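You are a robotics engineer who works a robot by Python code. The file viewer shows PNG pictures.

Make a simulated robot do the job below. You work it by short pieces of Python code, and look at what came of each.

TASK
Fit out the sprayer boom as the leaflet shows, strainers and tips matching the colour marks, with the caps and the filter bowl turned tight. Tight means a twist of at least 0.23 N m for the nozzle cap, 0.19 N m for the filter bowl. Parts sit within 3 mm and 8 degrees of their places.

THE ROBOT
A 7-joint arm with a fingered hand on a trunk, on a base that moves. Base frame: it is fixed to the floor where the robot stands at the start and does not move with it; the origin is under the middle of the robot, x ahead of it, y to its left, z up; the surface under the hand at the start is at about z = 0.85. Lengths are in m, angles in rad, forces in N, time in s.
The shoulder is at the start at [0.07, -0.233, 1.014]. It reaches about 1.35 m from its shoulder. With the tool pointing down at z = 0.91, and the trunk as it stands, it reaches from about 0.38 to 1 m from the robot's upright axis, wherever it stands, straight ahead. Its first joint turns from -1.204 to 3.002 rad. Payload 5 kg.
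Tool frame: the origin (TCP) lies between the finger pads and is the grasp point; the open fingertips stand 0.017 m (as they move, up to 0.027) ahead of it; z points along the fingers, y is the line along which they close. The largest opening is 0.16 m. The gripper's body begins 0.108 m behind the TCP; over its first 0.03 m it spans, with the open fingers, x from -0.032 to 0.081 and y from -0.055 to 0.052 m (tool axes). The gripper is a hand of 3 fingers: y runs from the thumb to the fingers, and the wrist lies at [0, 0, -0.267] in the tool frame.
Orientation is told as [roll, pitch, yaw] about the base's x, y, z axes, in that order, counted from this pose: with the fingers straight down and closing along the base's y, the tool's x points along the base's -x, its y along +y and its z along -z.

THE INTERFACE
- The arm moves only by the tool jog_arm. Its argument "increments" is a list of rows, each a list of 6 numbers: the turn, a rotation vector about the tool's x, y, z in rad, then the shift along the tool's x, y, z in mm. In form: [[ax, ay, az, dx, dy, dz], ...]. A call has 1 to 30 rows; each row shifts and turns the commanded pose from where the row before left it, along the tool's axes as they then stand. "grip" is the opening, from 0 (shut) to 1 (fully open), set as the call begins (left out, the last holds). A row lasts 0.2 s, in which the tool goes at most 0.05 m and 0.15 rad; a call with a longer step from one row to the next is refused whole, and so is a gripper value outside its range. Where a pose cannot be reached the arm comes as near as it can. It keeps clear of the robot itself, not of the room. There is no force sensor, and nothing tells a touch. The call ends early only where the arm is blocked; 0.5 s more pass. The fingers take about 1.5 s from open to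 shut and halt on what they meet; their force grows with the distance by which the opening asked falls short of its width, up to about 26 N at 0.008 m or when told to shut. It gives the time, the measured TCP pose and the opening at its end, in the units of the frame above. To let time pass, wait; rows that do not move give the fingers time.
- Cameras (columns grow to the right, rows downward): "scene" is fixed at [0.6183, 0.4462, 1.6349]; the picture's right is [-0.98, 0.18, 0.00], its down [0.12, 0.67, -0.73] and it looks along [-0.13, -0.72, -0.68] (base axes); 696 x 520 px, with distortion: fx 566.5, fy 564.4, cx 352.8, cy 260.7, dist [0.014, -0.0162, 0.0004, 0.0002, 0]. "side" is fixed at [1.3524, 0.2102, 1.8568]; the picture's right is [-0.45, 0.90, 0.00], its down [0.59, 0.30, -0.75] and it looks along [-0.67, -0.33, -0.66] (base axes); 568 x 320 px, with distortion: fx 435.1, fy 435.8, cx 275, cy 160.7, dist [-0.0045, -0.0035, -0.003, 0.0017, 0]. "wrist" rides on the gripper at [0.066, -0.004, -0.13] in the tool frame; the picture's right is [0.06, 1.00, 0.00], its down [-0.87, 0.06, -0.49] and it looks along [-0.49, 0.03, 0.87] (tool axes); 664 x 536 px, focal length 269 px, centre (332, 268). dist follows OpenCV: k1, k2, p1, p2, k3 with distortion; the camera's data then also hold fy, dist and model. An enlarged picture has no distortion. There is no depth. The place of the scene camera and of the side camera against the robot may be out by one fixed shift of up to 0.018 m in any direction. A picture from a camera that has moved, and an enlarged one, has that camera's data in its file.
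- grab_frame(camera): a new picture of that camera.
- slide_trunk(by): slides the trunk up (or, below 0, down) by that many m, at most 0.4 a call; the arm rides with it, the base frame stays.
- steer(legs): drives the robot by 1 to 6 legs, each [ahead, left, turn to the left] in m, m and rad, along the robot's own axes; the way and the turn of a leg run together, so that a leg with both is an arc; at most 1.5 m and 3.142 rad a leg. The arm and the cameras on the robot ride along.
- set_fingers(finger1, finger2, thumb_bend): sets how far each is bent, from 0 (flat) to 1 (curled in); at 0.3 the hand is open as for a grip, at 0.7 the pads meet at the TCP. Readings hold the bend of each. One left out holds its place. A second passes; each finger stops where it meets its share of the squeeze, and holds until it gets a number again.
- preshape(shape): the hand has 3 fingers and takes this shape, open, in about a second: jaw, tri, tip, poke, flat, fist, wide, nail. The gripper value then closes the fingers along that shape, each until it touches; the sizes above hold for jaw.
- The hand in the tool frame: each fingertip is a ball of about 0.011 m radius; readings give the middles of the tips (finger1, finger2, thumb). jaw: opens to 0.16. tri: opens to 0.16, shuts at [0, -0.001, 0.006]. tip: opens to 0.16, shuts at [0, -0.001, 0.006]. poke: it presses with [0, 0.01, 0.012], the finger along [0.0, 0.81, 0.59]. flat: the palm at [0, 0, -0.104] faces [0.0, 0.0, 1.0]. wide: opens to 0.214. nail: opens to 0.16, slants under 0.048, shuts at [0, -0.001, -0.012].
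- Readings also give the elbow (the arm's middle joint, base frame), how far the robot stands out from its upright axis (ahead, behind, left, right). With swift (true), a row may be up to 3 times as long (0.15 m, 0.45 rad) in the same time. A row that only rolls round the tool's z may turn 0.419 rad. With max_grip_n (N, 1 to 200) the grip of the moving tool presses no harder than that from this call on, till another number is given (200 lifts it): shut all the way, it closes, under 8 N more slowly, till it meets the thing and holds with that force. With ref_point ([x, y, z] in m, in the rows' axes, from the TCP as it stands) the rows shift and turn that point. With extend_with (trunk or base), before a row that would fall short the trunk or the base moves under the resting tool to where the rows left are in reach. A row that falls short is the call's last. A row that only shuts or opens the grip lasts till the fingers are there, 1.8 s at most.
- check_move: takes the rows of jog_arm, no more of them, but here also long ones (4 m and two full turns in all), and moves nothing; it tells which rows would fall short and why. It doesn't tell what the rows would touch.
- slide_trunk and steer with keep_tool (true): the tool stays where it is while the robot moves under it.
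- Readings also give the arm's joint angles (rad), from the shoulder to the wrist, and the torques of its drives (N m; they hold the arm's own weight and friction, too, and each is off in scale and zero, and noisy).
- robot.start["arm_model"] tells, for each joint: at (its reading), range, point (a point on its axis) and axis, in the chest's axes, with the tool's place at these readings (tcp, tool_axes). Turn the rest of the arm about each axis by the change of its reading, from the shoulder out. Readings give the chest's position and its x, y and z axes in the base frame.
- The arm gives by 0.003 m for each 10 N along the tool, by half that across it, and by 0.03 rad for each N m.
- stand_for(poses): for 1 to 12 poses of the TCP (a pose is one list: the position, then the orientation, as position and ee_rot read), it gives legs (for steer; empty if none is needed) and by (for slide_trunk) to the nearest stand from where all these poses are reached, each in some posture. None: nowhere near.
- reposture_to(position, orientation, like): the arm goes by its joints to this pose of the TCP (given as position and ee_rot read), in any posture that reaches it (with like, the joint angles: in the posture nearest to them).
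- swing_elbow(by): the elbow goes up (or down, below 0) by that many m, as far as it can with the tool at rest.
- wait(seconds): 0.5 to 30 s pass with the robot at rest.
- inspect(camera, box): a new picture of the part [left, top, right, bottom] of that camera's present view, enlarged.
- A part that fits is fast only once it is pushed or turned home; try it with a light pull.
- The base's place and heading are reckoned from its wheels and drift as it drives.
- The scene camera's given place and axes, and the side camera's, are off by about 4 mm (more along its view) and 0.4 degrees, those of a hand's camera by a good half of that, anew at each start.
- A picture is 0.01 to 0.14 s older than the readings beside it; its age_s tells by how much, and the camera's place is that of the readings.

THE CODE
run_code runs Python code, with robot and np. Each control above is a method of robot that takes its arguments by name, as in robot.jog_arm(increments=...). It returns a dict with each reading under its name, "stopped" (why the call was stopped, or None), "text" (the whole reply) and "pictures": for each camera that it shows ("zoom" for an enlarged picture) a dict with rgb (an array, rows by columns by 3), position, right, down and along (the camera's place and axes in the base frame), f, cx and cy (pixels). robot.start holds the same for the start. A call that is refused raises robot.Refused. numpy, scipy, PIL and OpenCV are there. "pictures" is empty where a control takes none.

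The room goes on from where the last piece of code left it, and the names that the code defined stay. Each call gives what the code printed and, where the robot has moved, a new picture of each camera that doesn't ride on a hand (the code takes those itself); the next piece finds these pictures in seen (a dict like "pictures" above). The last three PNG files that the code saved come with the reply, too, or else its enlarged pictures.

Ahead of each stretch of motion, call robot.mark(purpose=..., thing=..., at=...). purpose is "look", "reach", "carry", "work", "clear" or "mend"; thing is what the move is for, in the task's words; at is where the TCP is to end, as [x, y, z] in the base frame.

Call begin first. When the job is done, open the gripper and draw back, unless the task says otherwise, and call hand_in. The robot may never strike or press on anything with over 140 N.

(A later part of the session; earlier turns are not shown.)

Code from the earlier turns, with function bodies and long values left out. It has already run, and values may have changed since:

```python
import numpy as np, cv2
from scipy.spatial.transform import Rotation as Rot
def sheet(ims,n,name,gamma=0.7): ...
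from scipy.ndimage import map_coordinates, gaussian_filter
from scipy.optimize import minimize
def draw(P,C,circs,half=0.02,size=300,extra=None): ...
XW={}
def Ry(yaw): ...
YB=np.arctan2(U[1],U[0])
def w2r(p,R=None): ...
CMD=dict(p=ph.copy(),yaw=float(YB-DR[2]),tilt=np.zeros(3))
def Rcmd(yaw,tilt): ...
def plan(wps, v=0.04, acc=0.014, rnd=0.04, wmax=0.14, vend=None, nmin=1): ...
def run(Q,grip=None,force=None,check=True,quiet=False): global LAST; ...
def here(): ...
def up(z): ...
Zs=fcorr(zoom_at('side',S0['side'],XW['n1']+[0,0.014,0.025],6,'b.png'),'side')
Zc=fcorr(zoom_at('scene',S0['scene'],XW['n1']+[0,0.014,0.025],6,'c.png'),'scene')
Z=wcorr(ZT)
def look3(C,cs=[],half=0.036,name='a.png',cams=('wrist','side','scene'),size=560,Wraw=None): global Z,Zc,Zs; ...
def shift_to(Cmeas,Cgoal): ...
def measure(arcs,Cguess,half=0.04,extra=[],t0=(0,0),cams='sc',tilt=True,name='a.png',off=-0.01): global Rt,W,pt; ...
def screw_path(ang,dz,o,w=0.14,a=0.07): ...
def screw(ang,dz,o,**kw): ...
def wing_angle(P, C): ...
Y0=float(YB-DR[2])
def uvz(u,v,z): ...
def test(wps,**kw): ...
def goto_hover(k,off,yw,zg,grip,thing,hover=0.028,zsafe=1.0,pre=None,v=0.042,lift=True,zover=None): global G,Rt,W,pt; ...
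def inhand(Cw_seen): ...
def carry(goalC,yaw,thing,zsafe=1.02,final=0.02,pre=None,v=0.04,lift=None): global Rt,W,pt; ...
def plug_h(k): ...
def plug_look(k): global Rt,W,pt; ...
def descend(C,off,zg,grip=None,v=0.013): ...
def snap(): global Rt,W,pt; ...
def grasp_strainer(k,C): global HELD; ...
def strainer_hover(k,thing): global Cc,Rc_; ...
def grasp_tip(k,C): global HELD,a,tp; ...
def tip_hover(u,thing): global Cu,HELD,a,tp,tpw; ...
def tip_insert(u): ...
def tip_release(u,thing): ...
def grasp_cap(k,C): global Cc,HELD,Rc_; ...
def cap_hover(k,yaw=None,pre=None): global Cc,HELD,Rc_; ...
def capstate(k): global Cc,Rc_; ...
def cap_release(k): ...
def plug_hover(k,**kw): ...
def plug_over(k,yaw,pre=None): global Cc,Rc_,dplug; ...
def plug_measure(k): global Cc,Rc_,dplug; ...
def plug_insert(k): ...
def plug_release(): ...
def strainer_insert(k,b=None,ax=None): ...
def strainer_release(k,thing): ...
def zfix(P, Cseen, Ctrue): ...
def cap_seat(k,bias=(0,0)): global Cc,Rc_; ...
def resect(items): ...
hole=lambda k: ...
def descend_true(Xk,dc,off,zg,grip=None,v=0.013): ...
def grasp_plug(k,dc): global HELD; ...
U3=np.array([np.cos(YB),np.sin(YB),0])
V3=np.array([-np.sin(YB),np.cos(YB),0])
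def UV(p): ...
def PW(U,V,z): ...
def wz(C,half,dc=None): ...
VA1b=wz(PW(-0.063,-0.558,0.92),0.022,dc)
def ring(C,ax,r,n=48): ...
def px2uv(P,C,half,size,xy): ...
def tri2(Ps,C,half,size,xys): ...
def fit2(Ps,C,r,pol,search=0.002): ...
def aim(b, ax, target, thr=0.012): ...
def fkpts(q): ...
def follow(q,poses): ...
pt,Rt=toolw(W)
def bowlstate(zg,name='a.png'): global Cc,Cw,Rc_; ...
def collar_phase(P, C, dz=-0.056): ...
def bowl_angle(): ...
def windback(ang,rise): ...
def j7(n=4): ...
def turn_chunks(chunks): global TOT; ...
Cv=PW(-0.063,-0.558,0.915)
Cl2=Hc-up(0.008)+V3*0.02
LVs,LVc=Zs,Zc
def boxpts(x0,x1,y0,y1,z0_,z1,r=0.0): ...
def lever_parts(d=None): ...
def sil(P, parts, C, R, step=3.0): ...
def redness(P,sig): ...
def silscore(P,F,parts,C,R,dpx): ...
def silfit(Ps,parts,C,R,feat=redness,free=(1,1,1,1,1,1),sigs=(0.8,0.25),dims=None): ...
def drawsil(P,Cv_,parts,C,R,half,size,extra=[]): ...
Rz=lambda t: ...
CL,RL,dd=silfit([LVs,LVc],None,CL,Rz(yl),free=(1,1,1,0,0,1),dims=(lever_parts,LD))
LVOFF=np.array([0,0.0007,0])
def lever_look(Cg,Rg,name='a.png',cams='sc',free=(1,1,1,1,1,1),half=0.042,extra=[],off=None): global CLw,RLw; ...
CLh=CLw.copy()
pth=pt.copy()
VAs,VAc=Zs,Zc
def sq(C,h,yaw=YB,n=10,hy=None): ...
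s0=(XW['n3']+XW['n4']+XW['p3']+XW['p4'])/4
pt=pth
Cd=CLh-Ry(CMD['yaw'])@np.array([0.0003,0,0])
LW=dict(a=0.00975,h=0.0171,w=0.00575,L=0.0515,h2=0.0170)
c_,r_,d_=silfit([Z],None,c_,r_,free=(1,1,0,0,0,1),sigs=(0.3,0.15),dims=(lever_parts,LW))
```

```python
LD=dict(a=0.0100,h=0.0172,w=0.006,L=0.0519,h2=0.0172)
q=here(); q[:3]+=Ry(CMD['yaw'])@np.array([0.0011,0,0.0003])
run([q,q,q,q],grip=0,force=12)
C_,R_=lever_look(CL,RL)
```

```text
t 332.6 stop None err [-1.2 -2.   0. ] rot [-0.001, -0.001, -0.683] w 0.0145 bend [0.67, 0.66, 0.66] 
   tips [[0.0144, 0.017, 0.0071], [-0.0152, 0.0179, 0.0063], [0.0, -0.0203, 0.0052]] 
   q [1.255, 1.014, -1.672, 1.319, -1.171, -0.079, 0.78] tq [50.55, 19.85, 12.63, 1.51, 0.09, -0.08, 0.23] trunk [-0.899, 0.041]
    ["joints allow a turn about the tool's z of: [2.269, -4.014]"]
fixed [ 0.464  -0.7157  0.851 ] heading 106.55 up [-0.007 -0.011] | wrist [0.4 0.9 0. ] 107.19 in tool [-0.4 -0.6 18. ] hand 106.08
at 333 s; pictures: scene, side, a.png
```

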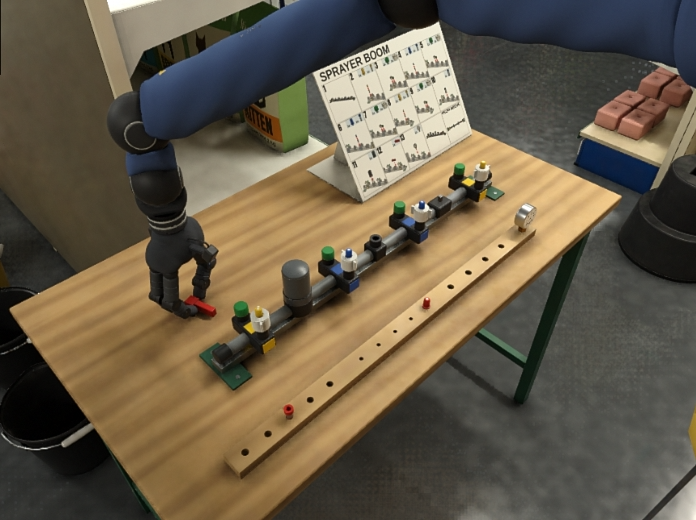

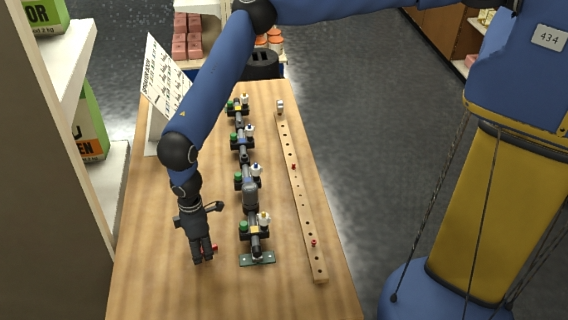

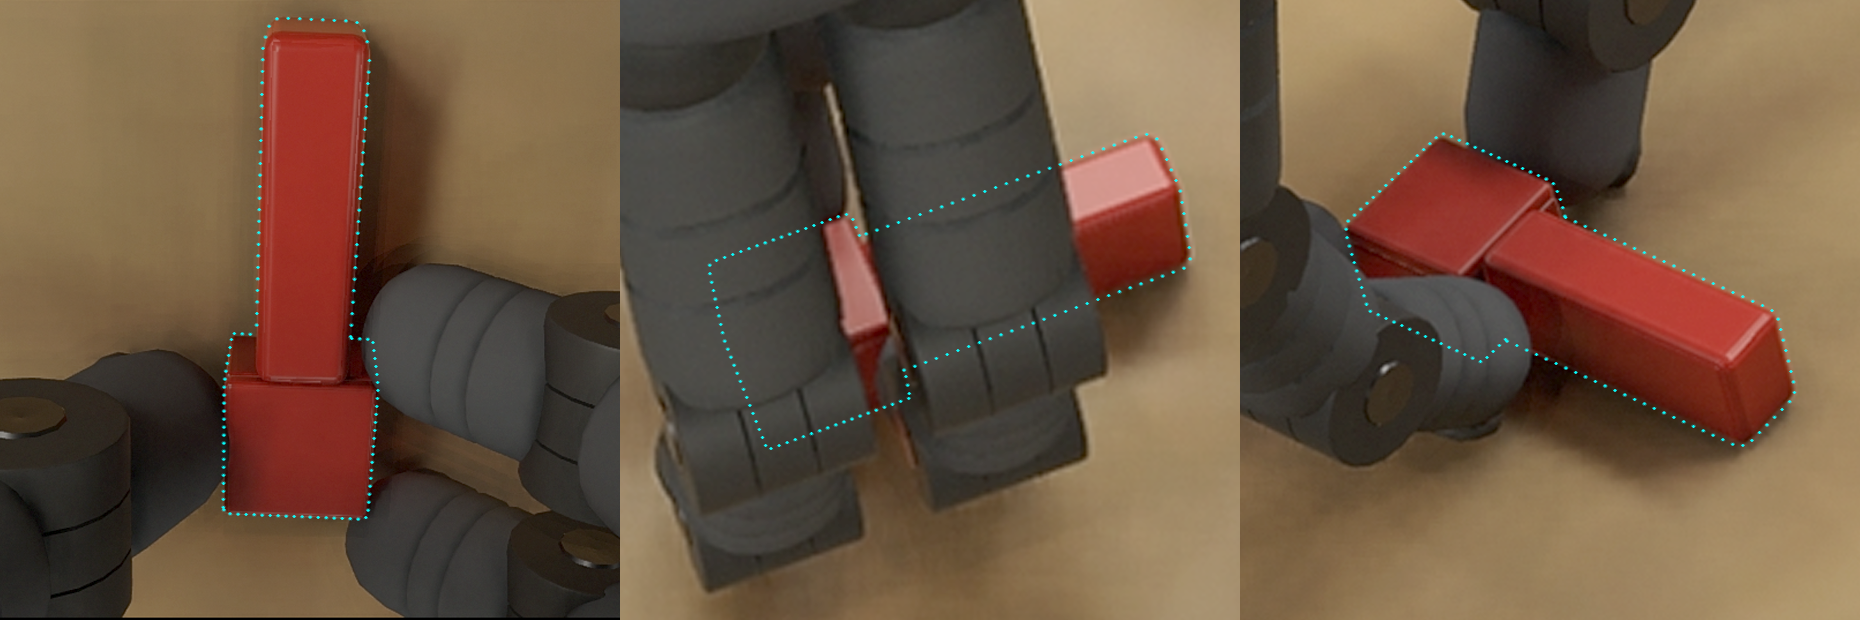

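```python
HELD=dict(o=Rt.T@(CLw-pt),a=np.array([0,0,-1.])); RH=Rt.T@RLw
YL=Y0-np.radians(0.9)
carry(XW['vs']+up(0.006),YL,'red lever',zsafe=1.008,final=0.02,v=0.045)
snap(); Cg=pt+Rt@HELD['o']
C_,R_=lever_look(Cg,Rt@RH,extra=[sq(XW['vs'],.004)],off=np.array([0,0,0.002])-U3*0.01)
print('hub vs stem U,V,z',np.round(UV(C_-XW['vs'])*1000,1))
```

```text
rows 21
t 337.4 stop None err [-0.4 -1.6  2. ] rot [0.004, 0.002, 0.586] w 0.013 bend [0.67, 0.66, 0.67] 
   tips [[0.0144, 0.017, 0.0071], [-0.0152, 0.0179, 0.0063], [-0.0007, -0.0181, 0.0052]] 
   q [1.358, 1.892, -1.885, 1.747, -1.054, -0.026, -0.951] tq [-1.02, 17.89, 12.11, -0.17, 0.0, 0.17, 0.19] trunk [-0.892, 0.048]
    ["joints allow a turn about the tool's z of: [4.014, -2.094]"]
fixed [-0.0633 -0.5567  0.9255] heading 183.45 up [-0.054  0.062] | wrist [-0.5 -1.5  0. ] 181.15 in tool [-0.8 -0.3 16.6] hand 178.92
hub vs stem U,V,z [-0.3  1.2  8.5]
at 337 s; pictures: scene, side, a.png
```

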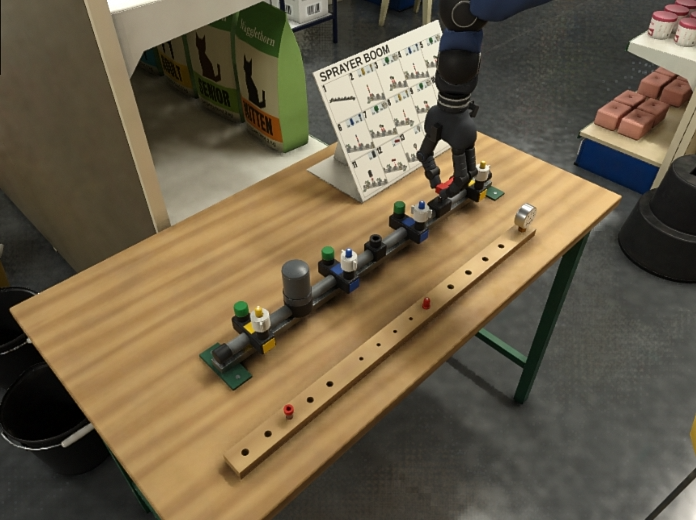

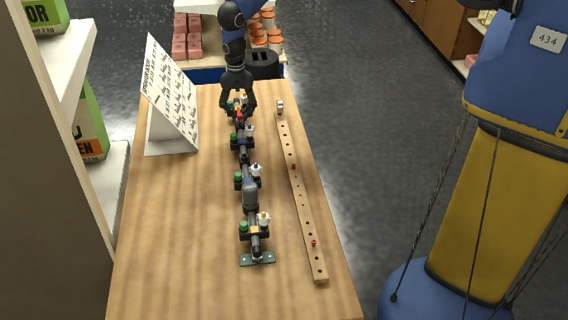

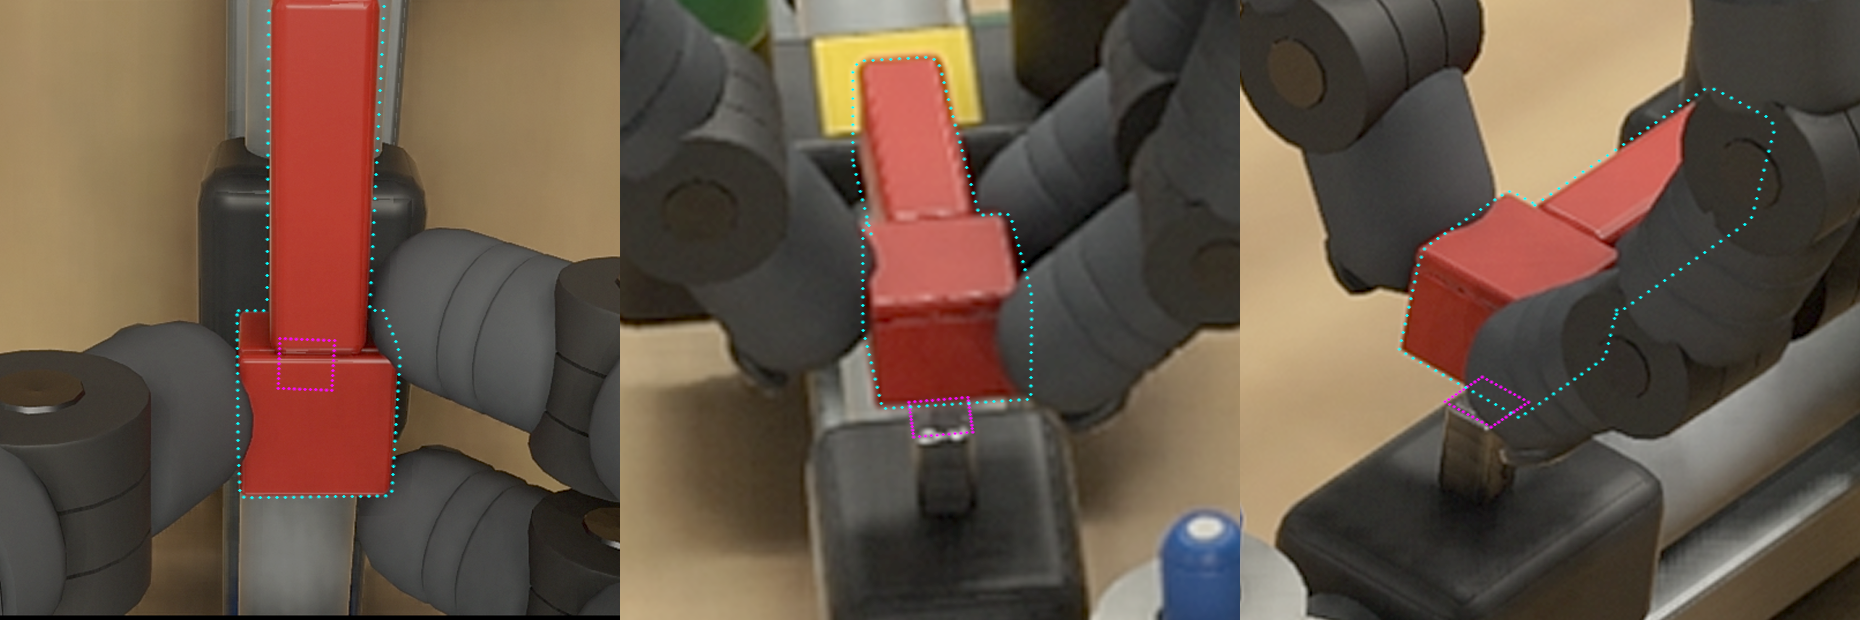

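```python
Cvw=C_+np.array([0,0,0.008])-U3*0.018
Zw=wz(Cvw,0.05)
def ledges(d=None):
    d=d or LD; a_,h,w_,L=d['a'],d['h'],d['w'],d['L']; k=0.0005; m=0.0012
    E=[((-a_+k,-a_+k,h),(a_-k,-a_+k,h)),((-a_+k,a_-k,h),(a_-k,a_-k,h)),((-a_+k,-a_+k,h),(-a_+k,a_-k,h)),((a_-k,-a_+k,h),(a_-k,a_-k,h)),
       ((-a_,-a_,0),(-a_,a_,0)),((-a_,-a_,0),(-a_,-a_,h-.003)),((-a_,a_,0),(-a_,a_,h-.003)),((-a_,-a_,h-.003),(-a_,a_,h-.003)),
       ((a_+m,-w_+m,h),(L-m,-w_+m,h)),((a_+m,w_-m,h),(L-m,w_-m,h)),((L-m,-w_+m,h),(L-m,w_-m,h))]
    return np.vstack([np.linspace(e[0],e[1],9) for e in E])
def jointfit(Pw,Pf,parts,C,R,feat=redness,sigs=(0.6,0.3,0.2),dw=np.zeros(3),wsig=1.5):
    # pose of the part from all pictures; the hand camera's place may be off by a little
    x=np.r_[np.zeros(6),dw*1000]
    for sg in sigs:
        Ps=[Pw]+Pf; pp=[P['f']/np.dot(C-P['position'],P['along'])/1000 for P in Ps]; Fs=[feat(P,sg*k) for P,k in zip(Ps,pp)]
        def f(x):
            c_=C+x[:3]/1000; R_=Rot.from_rotvec(x[3:6]/30).as_matrix()@R
            return -sum(silscore(P,F,parts,c_+(x[6:]/1000 if i==0 else 0),R_,sg*k) for i,(P,F,k) in enumerate(zip(Ps,Fs,pp)))+0.5*((x[6:]/wsig)**2).sum()
        o=minimize(f,x,method='Powell',options=dict(xtol=1e-2,ftol=1e-5)); x=o.x
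    return C+x[:3]/1000,Rot.from_rotvec(x[3:6]/30).as_matrix()@R,x[6:]/1000,o.fun
hd=lambda R:round(float(np.degrees(np.arctan2(R[1,0],R[0,0])-YB))%360,2)
res=[]
for R0 in (R_,RLw,Rz(YB+np.radians(182))):
    c_,r_,dw,fv=jointfit(Zw,[Zs,Zc],lever_parts(),C_,R0,dw=CLw-C_); res.append((fv,c_,r_,dw))
    print(round(fv,1),np.round(UV(c_-XW['vs'])*1000,1),hd(r_),np.round([r_[:,2]@U3,r_[:,2]@V3],3),np.round(dw*1000,1))
fv,c_,r_,dw=min(res,key=lambda t:t[0])
sheet([drawsil(Zw,Cvw,lever_parts(),c_+dw,r_,0.04,900,[(c_+dw+ledges()@r_.T,)])],1,'a.png',0.6)
sheet([drawsil(P,C_+up(0.012)-U3*0.008,lever_parts(),c_,r_,0.028,900,[(c_+ledges()@r_.T,)]) for P in (Zs,Zc)],2,'b.png',0.6)
```

```text
-134.7 [-0.3  1.1  8.6] 181.39 [-0.051  0.047] [-0.6 -1.1 -0.4]
-135.0 [-0.4  1.1  8.5] 181.34 [-0.051  0.044] [-0.5 -1.  -0.4]
-134.6 [-0.3  1.1  8.6] 181.38 [-0.052  0.047] [-0.6 -1.1 -0.4]
at 337 s; pictures: a.png, b.png
```

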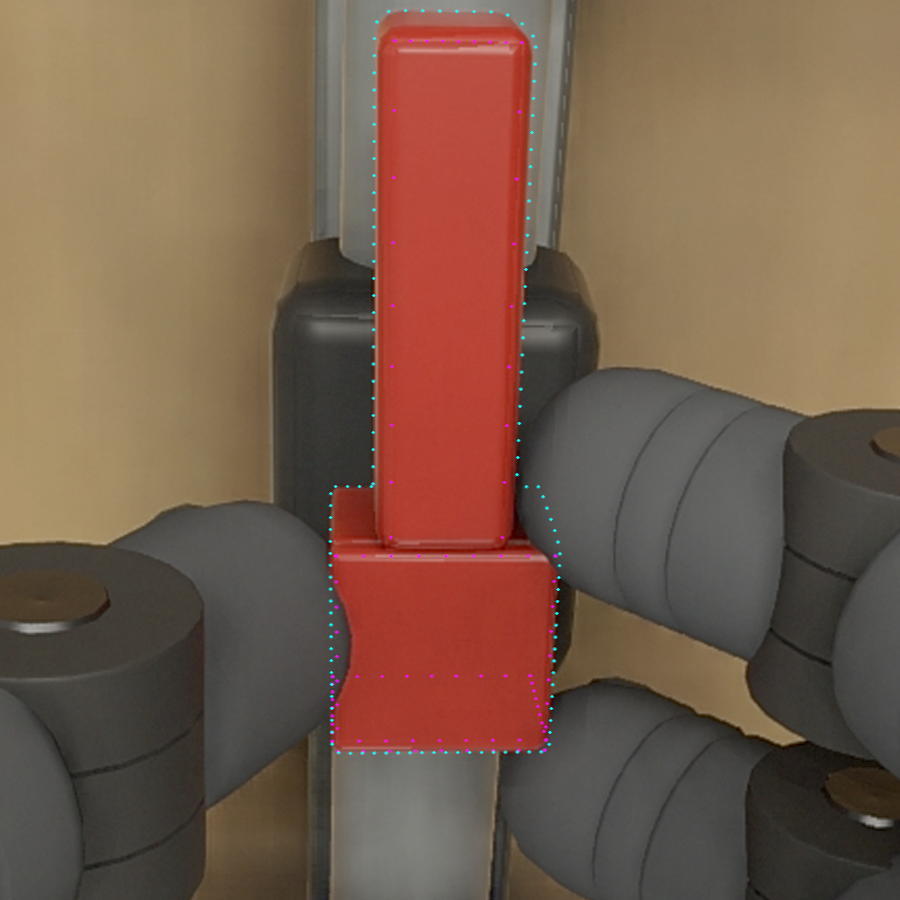

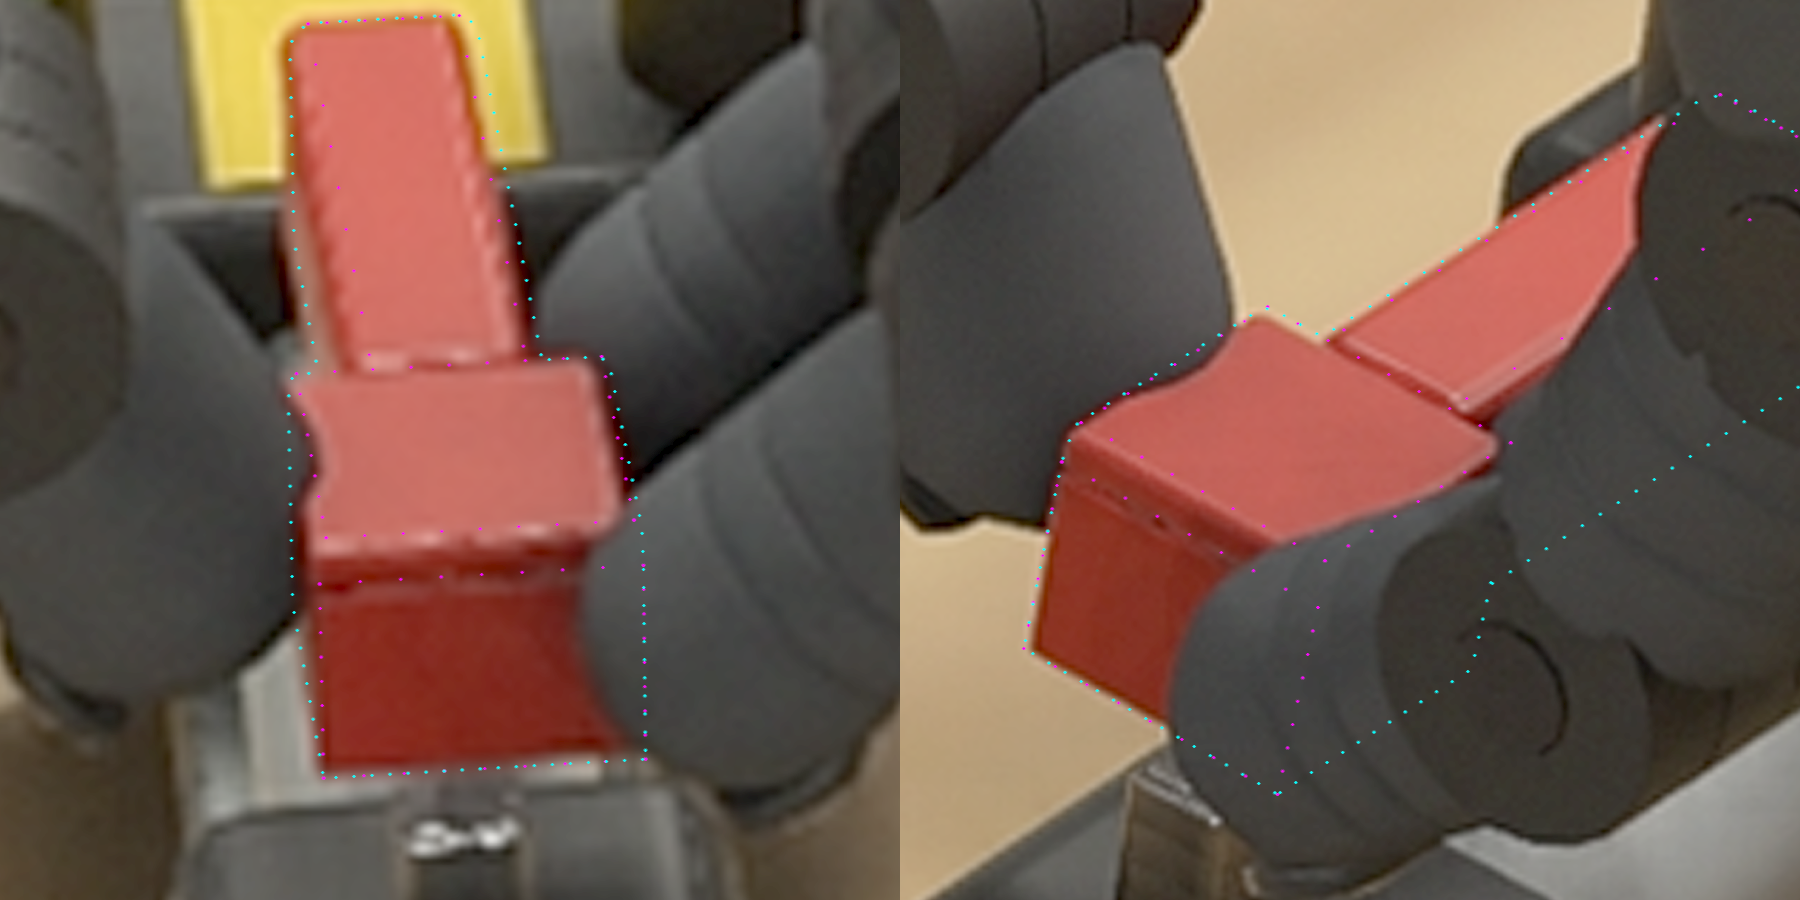

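```python
def edgefit(Ps,parts,C,R,dims=None,free=(1,1,1,1,1,1),dw=None,mask=redness,sigs=(0.3,0.18),wsig=1.5):
    nd=len(dims[1]) if dims else 0; x=np.zeros(9+nd); x[6:9]=0 if dw is None else dw*1000
    idx=np.r_[np.nonzero(free)[0],[] if dw is None else [6,7,8],np.arange(9,9+nd)].astype(int)
    pp=[P['f']/np.dot(C-P['position'],P['along'])/1000 for P in Ps]; Ms=[mask(P,0.15*k) for P,k in zip(Ps,pp)]
    for sg in sigs:
        Fs=[cv2.GaussianBlur(np.asarray(P['rgb']).astype(np.float32),(0,0),sg*k) for P,k in zip(Ps,pp)]
        def un(v):
            y=x.copy(); y[idx]=v; pa=dims[0]({k:dims[1][k]+y[9+i]/1000 for i,k in enumerate(dims[1])}) if dims else parts
            return y,C+y[:3]/1000,Rot.from_rotvec(y[3:6]/30).as_matrix()@R,pa
        def f(v):
            y,c_,R_,pa=un(v); s=0
            for i,(P,F,M,k) in enumerate(zip(Ps,Fs,Ms,pp)):
                uv,nn=sil(P,pa,c_+(y[6:9]/1000 if i==0 else 0),R_); w_=np.linalg.norm(nn,axis=1); n1=nn/w_[:,None]
                g=lambda I,q:map_coordinates(I,q.T[::-1],order=1,mode='nearest')
                d=np.sqrt(sum((g(F[...,ch],uv-n1*sg*k)-g(F[...,ch],uv+n1*sg*k))**2 for ch in range(3)))
                ok=np.clip(g(M,uv-n1*0.9*k)-g(M,uv+n1*0.9*k),0,1)
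                s+=(np.sqrt(d/60)*ok*w_).sum()/k
            return -s+0.5*((y[6:9]/wsig)**2).sum()
        o=minimize(f,x[idx],method='Powell',options=dict(xtol=1e-2,ftol=1e-5,direc=0.2*np.eye(len(idx)))); x,c_,R_,pa=un(o.x)
    return c_,R_,x[6:9]/1000,({k:round(float(dims[1][k]+x[9+i]/1000),5) for i,k in enumerate(dims[1])} if dims else None),o.fun
c0_,r0_,_,d_,fv=edgefit([LVs,LVc],None,CL,RL,dims=(lever_parts,LD),free=(1,1,1,0,0,1)); print(UV(c0_),hd(r0_),d_)
c2_,r2_,dw2,_,fv=edgefit([Zw,Zs,Zc],lever_parts(d_),c_,r_,dw=dw)
print(round(fv,1),np.round(UV(c2_-XW['vs'])*1000,1),hd(r2_),np.round([r2_[:,2]@U3,r2_[:,2]@V3],3),np.round(dw2*1000,1))
sheet([drawsil(P,C_+up(0.009)-U3*0.008,lever_parts(d_),c2_,r2_,0.03,900,[(c2_+ledges(d_)@r2_.T,),sq(XW['vs']-up(.001),.004),sq(XW['vs']-up(.014),.004)]) for P in (Zs,Zc)],2,'a.png',0.6)
```

```text
[ 0.4653 -0.7154  0.8508] 105.94 {'a': 0.0098, 'h': 0.01702, 'w': 0.00567, 'L': 0.05202, 'h2': 0.01724}
-245.2 [-0.9  0.4  8.1] 181.62 [-0.039  0.063] [-0.4 -0.3 -0.1]
at 337 s; pictures: a.png
```

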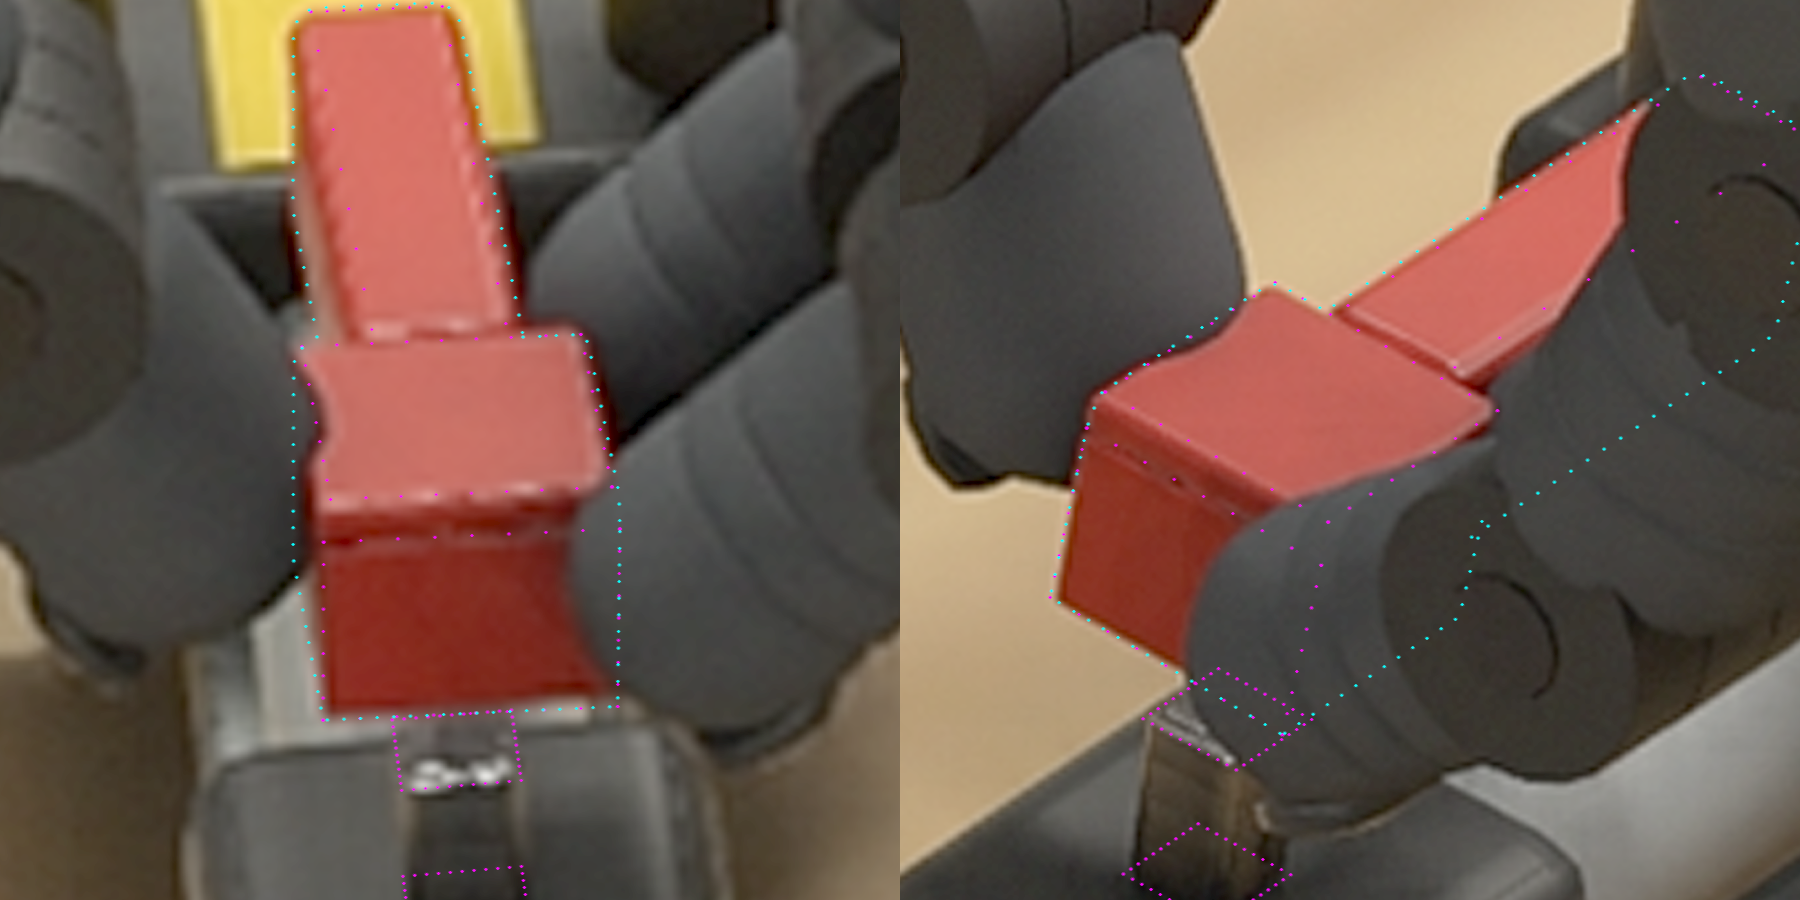

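```python
LE=d_
def retarget(C,R,Ct,Rtg):
    dR=Rtg@R.T; cr=w2r(C); p1=cr+dR@(CMD['p']-cr)+(Ct-C); rv=Rot.from_matrix(dR).as_rotvec(); y1=CMD['yaw']+rv[2]
    t1=Rot.from_matrix(dR@Rcmd(CMD['yaw'],CMD['tilt'])@Ry(y1).T).as_rotvec(); return p1,y1,t1
def mkR(head,upU,upV):
    zz=U3*upU+V3*upV+up(1); zz/=np.linalg.norm(zz); xx=Rz(YB+np.radians(head))[:,0]; xx=xx-zz*(xx@zz); xx/=np.linalg.norm(xx); return np.c_[xx,np.cross(zz,xx),zz]
XW['vs']=XW['vs']+V3*0.00012
Cn=XW['vs']+PW(-0.0009,0.00043,0.0083); Rn=mkR(181.5,-0.043,0.053); RT=mkR(180,0,0)
tg=retarget(Cn,Rn,XW['vs']+up(0.0022),RT); print(tg,CMD)
run(plan([tg],v=0.004,acc=0.003,wmax=0.035))
def lever_fit(Cg,Rg,name='a.png',half=0.03):
    global Zw
    snap(); look3(Cg+up(0.008)-U3*0.012,[],0.04,name,cams=('side','scene')); Zw=wz(Cg+up(0.008)-U3*0.018,0.05)
    cw,rw=silfit([Zw],lever_parts(),Cg,Rg,free=(1,1,0,0,0,0),sigs=(1.2,0.5))
    c_,r_,dw,fv=jointfit(Zw,[Zs,Zc],lever_parts(),Cg,Rg,dw=cw-Cg,sigs=(0.8,0.4,0.2))
    print('colour',np.round(UV(c_-XW['vs'])*1000,1),hd(r_),np.round([r_[:,2]@U3,r_[:,2]@V3],3),np.round(dw*1000,1))
    c2,r2,dw2,_,fv=edgefit([Zw,Zs,Zc],lever_parts(LE),c_,r_,dw=dw)
    print('edges ',np.round(UV(c2-XW['vs'])*1000,1),hd(r2),np.round([r2[:,2]@U3,r2[:,2]@V3],3),np.round(dw2*1000,1))
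    ex=lambda c:[(c+ledges(LE)@r2.T,),sq(XW['vs']-up(.014),.004)]
    sheet([drawsil(Zw,Cg+up(0.008)-U3*0.018,lever_parts(LE),c2+dw2,r2,0.04,640,ex(c2+dw2)[:1])]+[drawsil(P,Cg+up(0.007)-U3*0.008,lever_parts(LE),c2,r2,half,640,ex(c2)) for P in (Zs,Zc)],3,name,0.6)
    return (c_,r_),(c2,r2)
fa,fb=lever_fit(XW['vs']+up(0.0022),RT)
```

```text
(array([ 0.2665, -0.4978,  0.9349]), np.float64(0.5629288461275922), array([ 0.0209,  0.0649, -0.    ])) {'p': array([ 0.2645, -0.4976,  0.941 ]), 'yaw': 0.5902206474342698, 'tilt': array([0., 0., 0.])}
t 338.5 stop None err [-1.3 -2.4  2.4] rot [0.052, 0.045, 0.565] w 0.013 bend [0.67, 0.66, 0.67] 
   tips [[0.0144, 0.017, 0.0071], [-0.0152, 0.0179, 0.0063], [-0.0007, -0.0181, 0.0052]] 
   q [1.344, 1.843, -1.876, 1.716, -1.11, -0.023, -0.908] tq [1.35, 18.97, 12.86, -1.06, -0.32, -0.03, 0.22] trunk [-0.892, 0.048]
    ["joints allow a turn about the tool's z of: [4.014, -2.094]"]
colour [-0.3 -0.5  1.6] 180.16 [-0.     0.003] [ 0.3 -0.2  0.1]
edges  [-0.5 -0.8  1.6] 180.04 [0.005 0.016] [ 0.5  0.  -0.1]
at 339 s; pictures: scene, side, a.png
```

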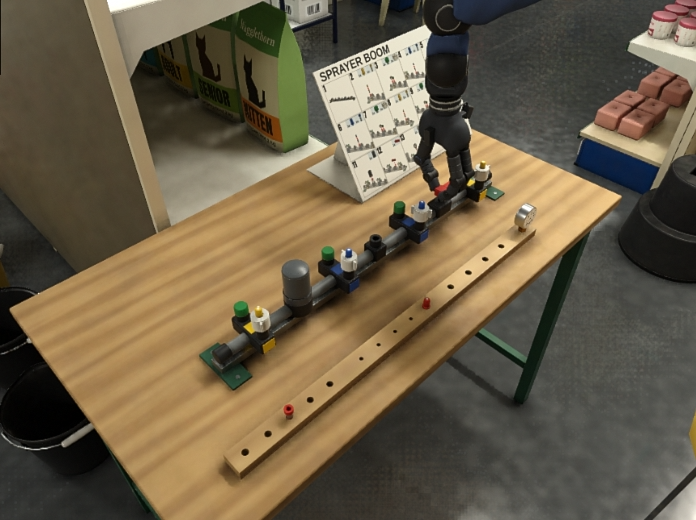

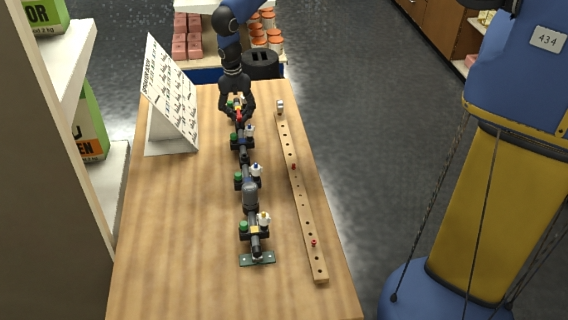

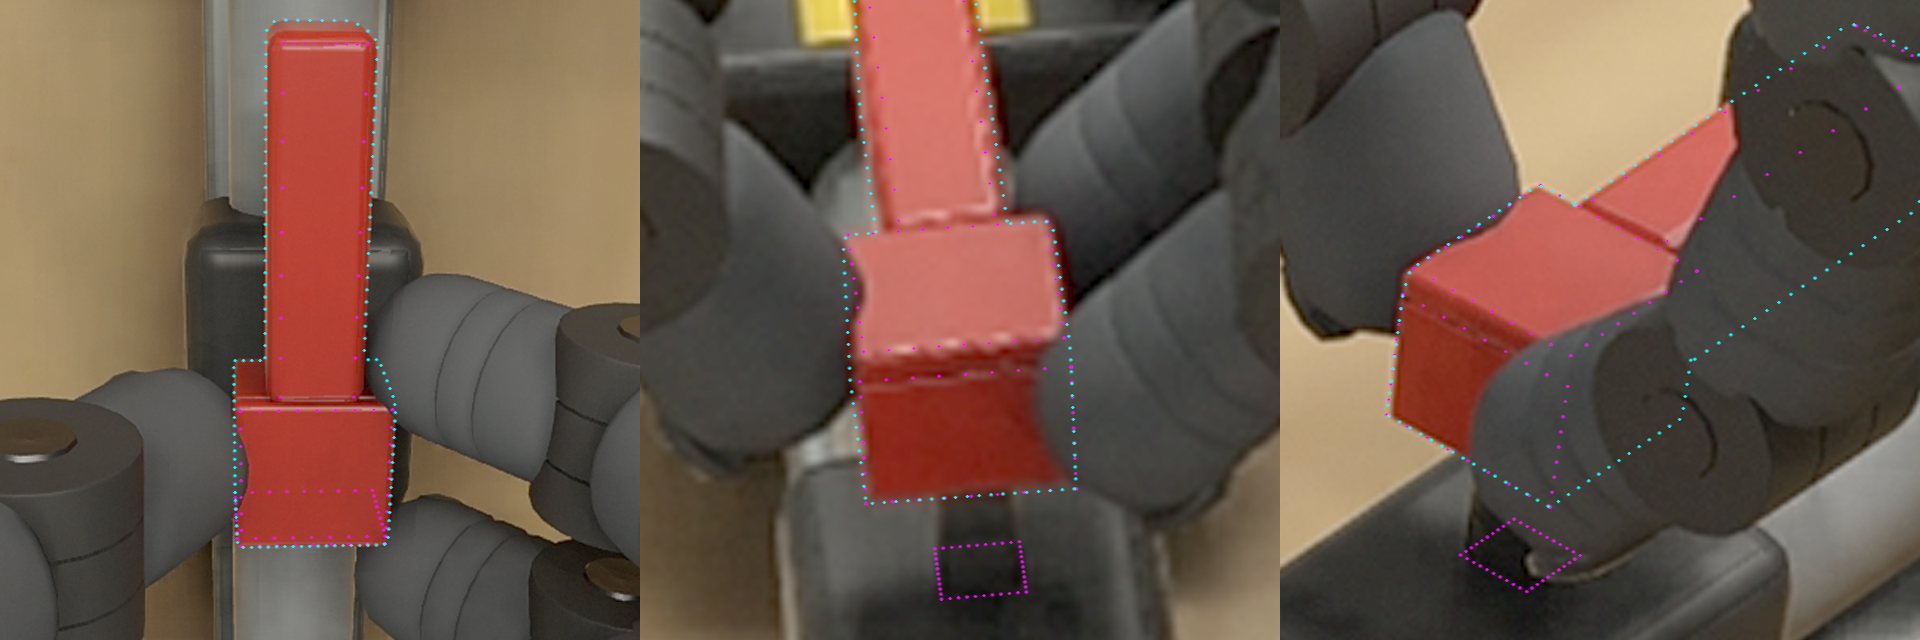

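```python
y=CMD['yaw']; c=CMD['p']+PW(0.0004,0.00062,0)
run(plan([(c-up(0.0005),y),(c-up(0.008),y)],v=0.003,acc=0.0015,rnd=0.0005))
fa,fb=lever_fit(XW['vs']-up(0.006),RT)
```

```text
t 339.7 stop None err [-1.4 -2.2  1.1] rot [0.052, 0.045, 0.565] w 0.0131 bend [0.67, 0.66, 0.67] 
   tips [[0.0144, 0.017, 0.0071], [-0.0152, 0.0179, 0.0063], [-0.0007, -0.0181, 0.0052]] 
   q [1.337, 1.836, -1.89, 1.709, -1.091, -0.023, -0.908] tq [1.41, 20.89, 11.63, -0.47, -0.36, -0.1, 0.14] trunk [-0.892, 0.048]
    ["joints allow a turn about the tool's z of: [4.014, -2.094]"]
colour [-0.  -0.2 -6.3] 179.91 [ 0.012 -0.004] [-0.7 -0.8  0.4]
edges  [-0.1 -0.2 -6. ] 179.9 [0.016 0.016] [-0.5 -0.9 -0.1]
at 340 s; pictures: scene, side, a.png
```

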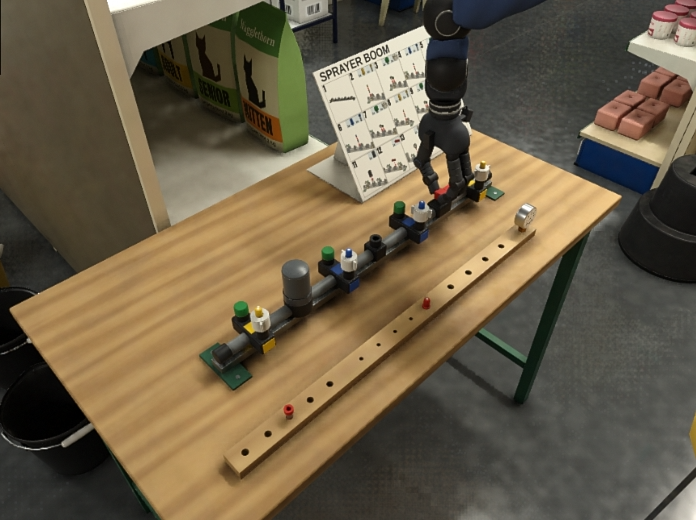

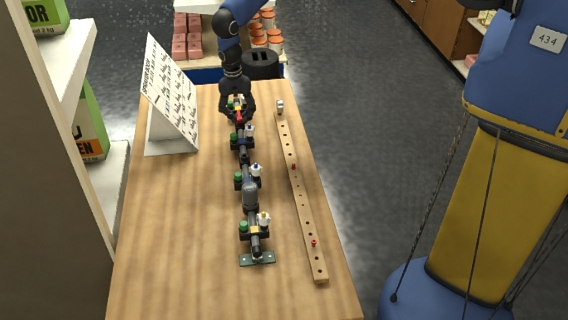

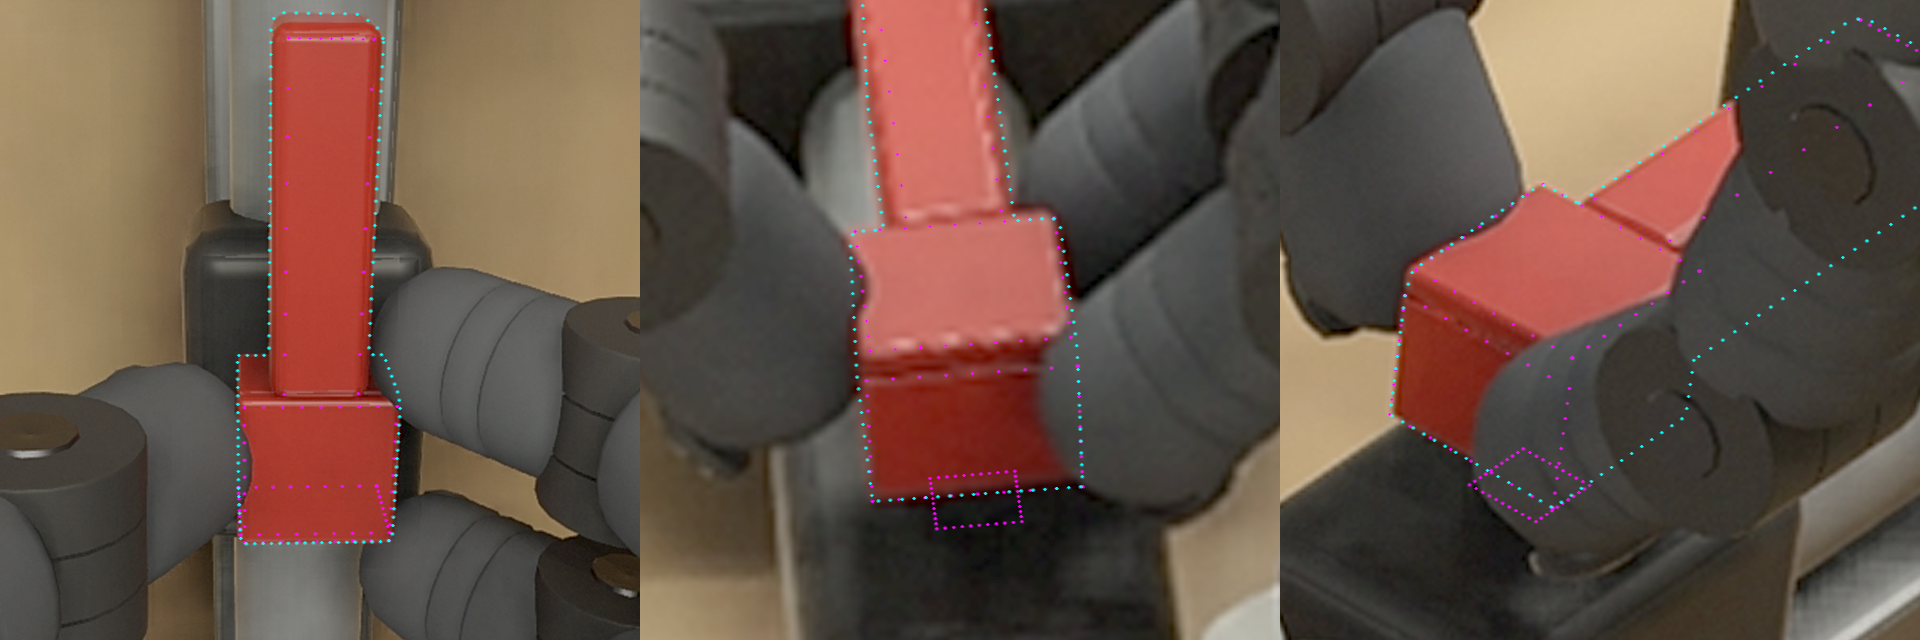

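```python
y=CMD['yaw']; seat=CMD['p']-up(0.0079)+PW(0.0001,0.0001,0)
robot.mark(purpose='work',thing='red lever',at=list(map(float,seat)))
run(plan([(seat-up(0.0075),y)],v=0.003,acc=0.002),grip=0,force=22)
fa,fb=lever_fit(XW['vs']-up(0.0135),RT)
```

```text
t 341.3 stop None err [-1.2 -1.8  8.8] rot [0.053, 0.045, 0.566] w 0.0136 bend [0.67, 0.67, 0.67] 
   tips [[0.0153, 0.0153, 0.0061], [-0.0153, 0.0173, 0.0047], [0.0004, -0.017, 0.0041]] 
   q [1.326, 1.824, -1.908, 1.695, -1.061, -0.016, -0.908] tq [-2.57, 16.54, 5.75, -0.74, 0.38, -0.2, 0.19] trunk [-0.892, 0.048]
    ["joints allow a turn about the tool's z of: [4.014, -2.094]"]
colour [ -0.3   0.4 -14.1] 180.28 [0.037 0.024] [ 0.7 -0.8  0.6]
edges  [  0.2  -0.1 -13.7] 179.83 [0.012 0.037] [ 0.5 -0.8 -0.1]
at 341 s; pictures: scene, side, a.png
```

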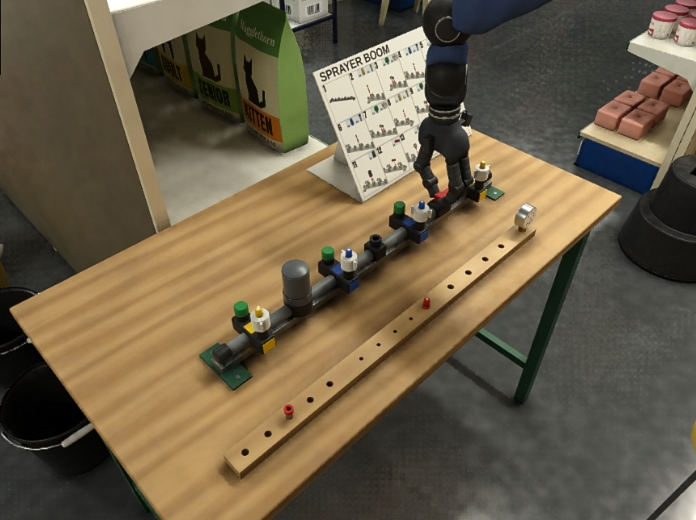

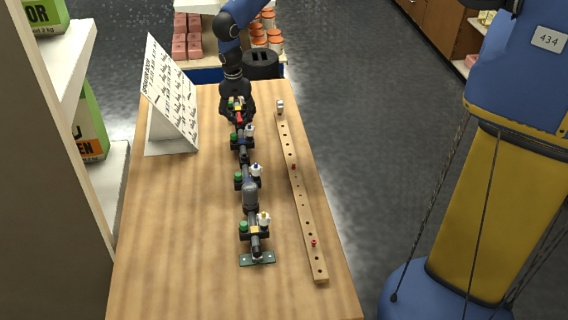

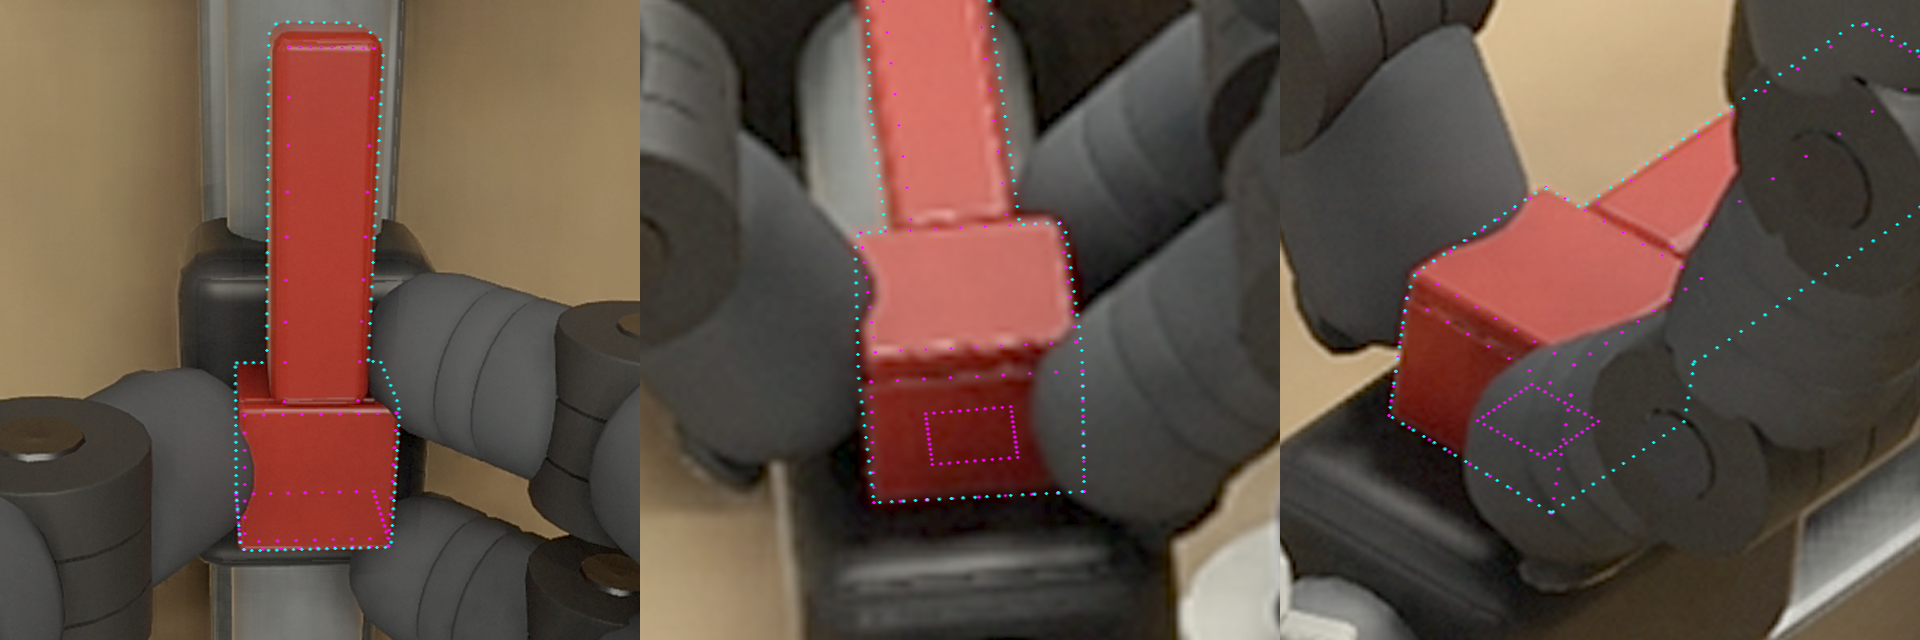

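```python
q=here(); Q=np.array([q,q,q]); Q[:,2]+=[0.004,0.0075,0.0092]; run(Q)
fa,fb=lever_fit(XW['vs']-up(0.0135),RT)
```

```text
t 342.4 stop None err [-0.6 -2.   1.2] rot [0.052, 0.044, 0.565] w 0.0129 bend [0.67, 0.67, 0.67] 
   tips [[0.0155, 0.0164, 0.0068], [-0.0151, 0.0174, 0.006], [0.0003, -0.0179, 0.0042]] 
   q [1.323, 1.827, -1.895, 1.705, -1.068, -0.019, -0.902] tq [2.38, 22.87, 12.68, 1.13, -1.14, 0.48, 0.17] trunk [-0.892, 0.048]
    ["joints allow a turn about the tool's z of: [4.014, -2.094]"]
colour [ -0.1   0.2 -13.8] 180.42 [0.039 0.02 ] [ 0.4 -0.5  0.9]
edges  [  0.7  -0.1 -13. ] 180.01 [0.008 0.035] [ 0.  -0.7  0.1]
at 342 s; pictures: scene, side, a.png
```

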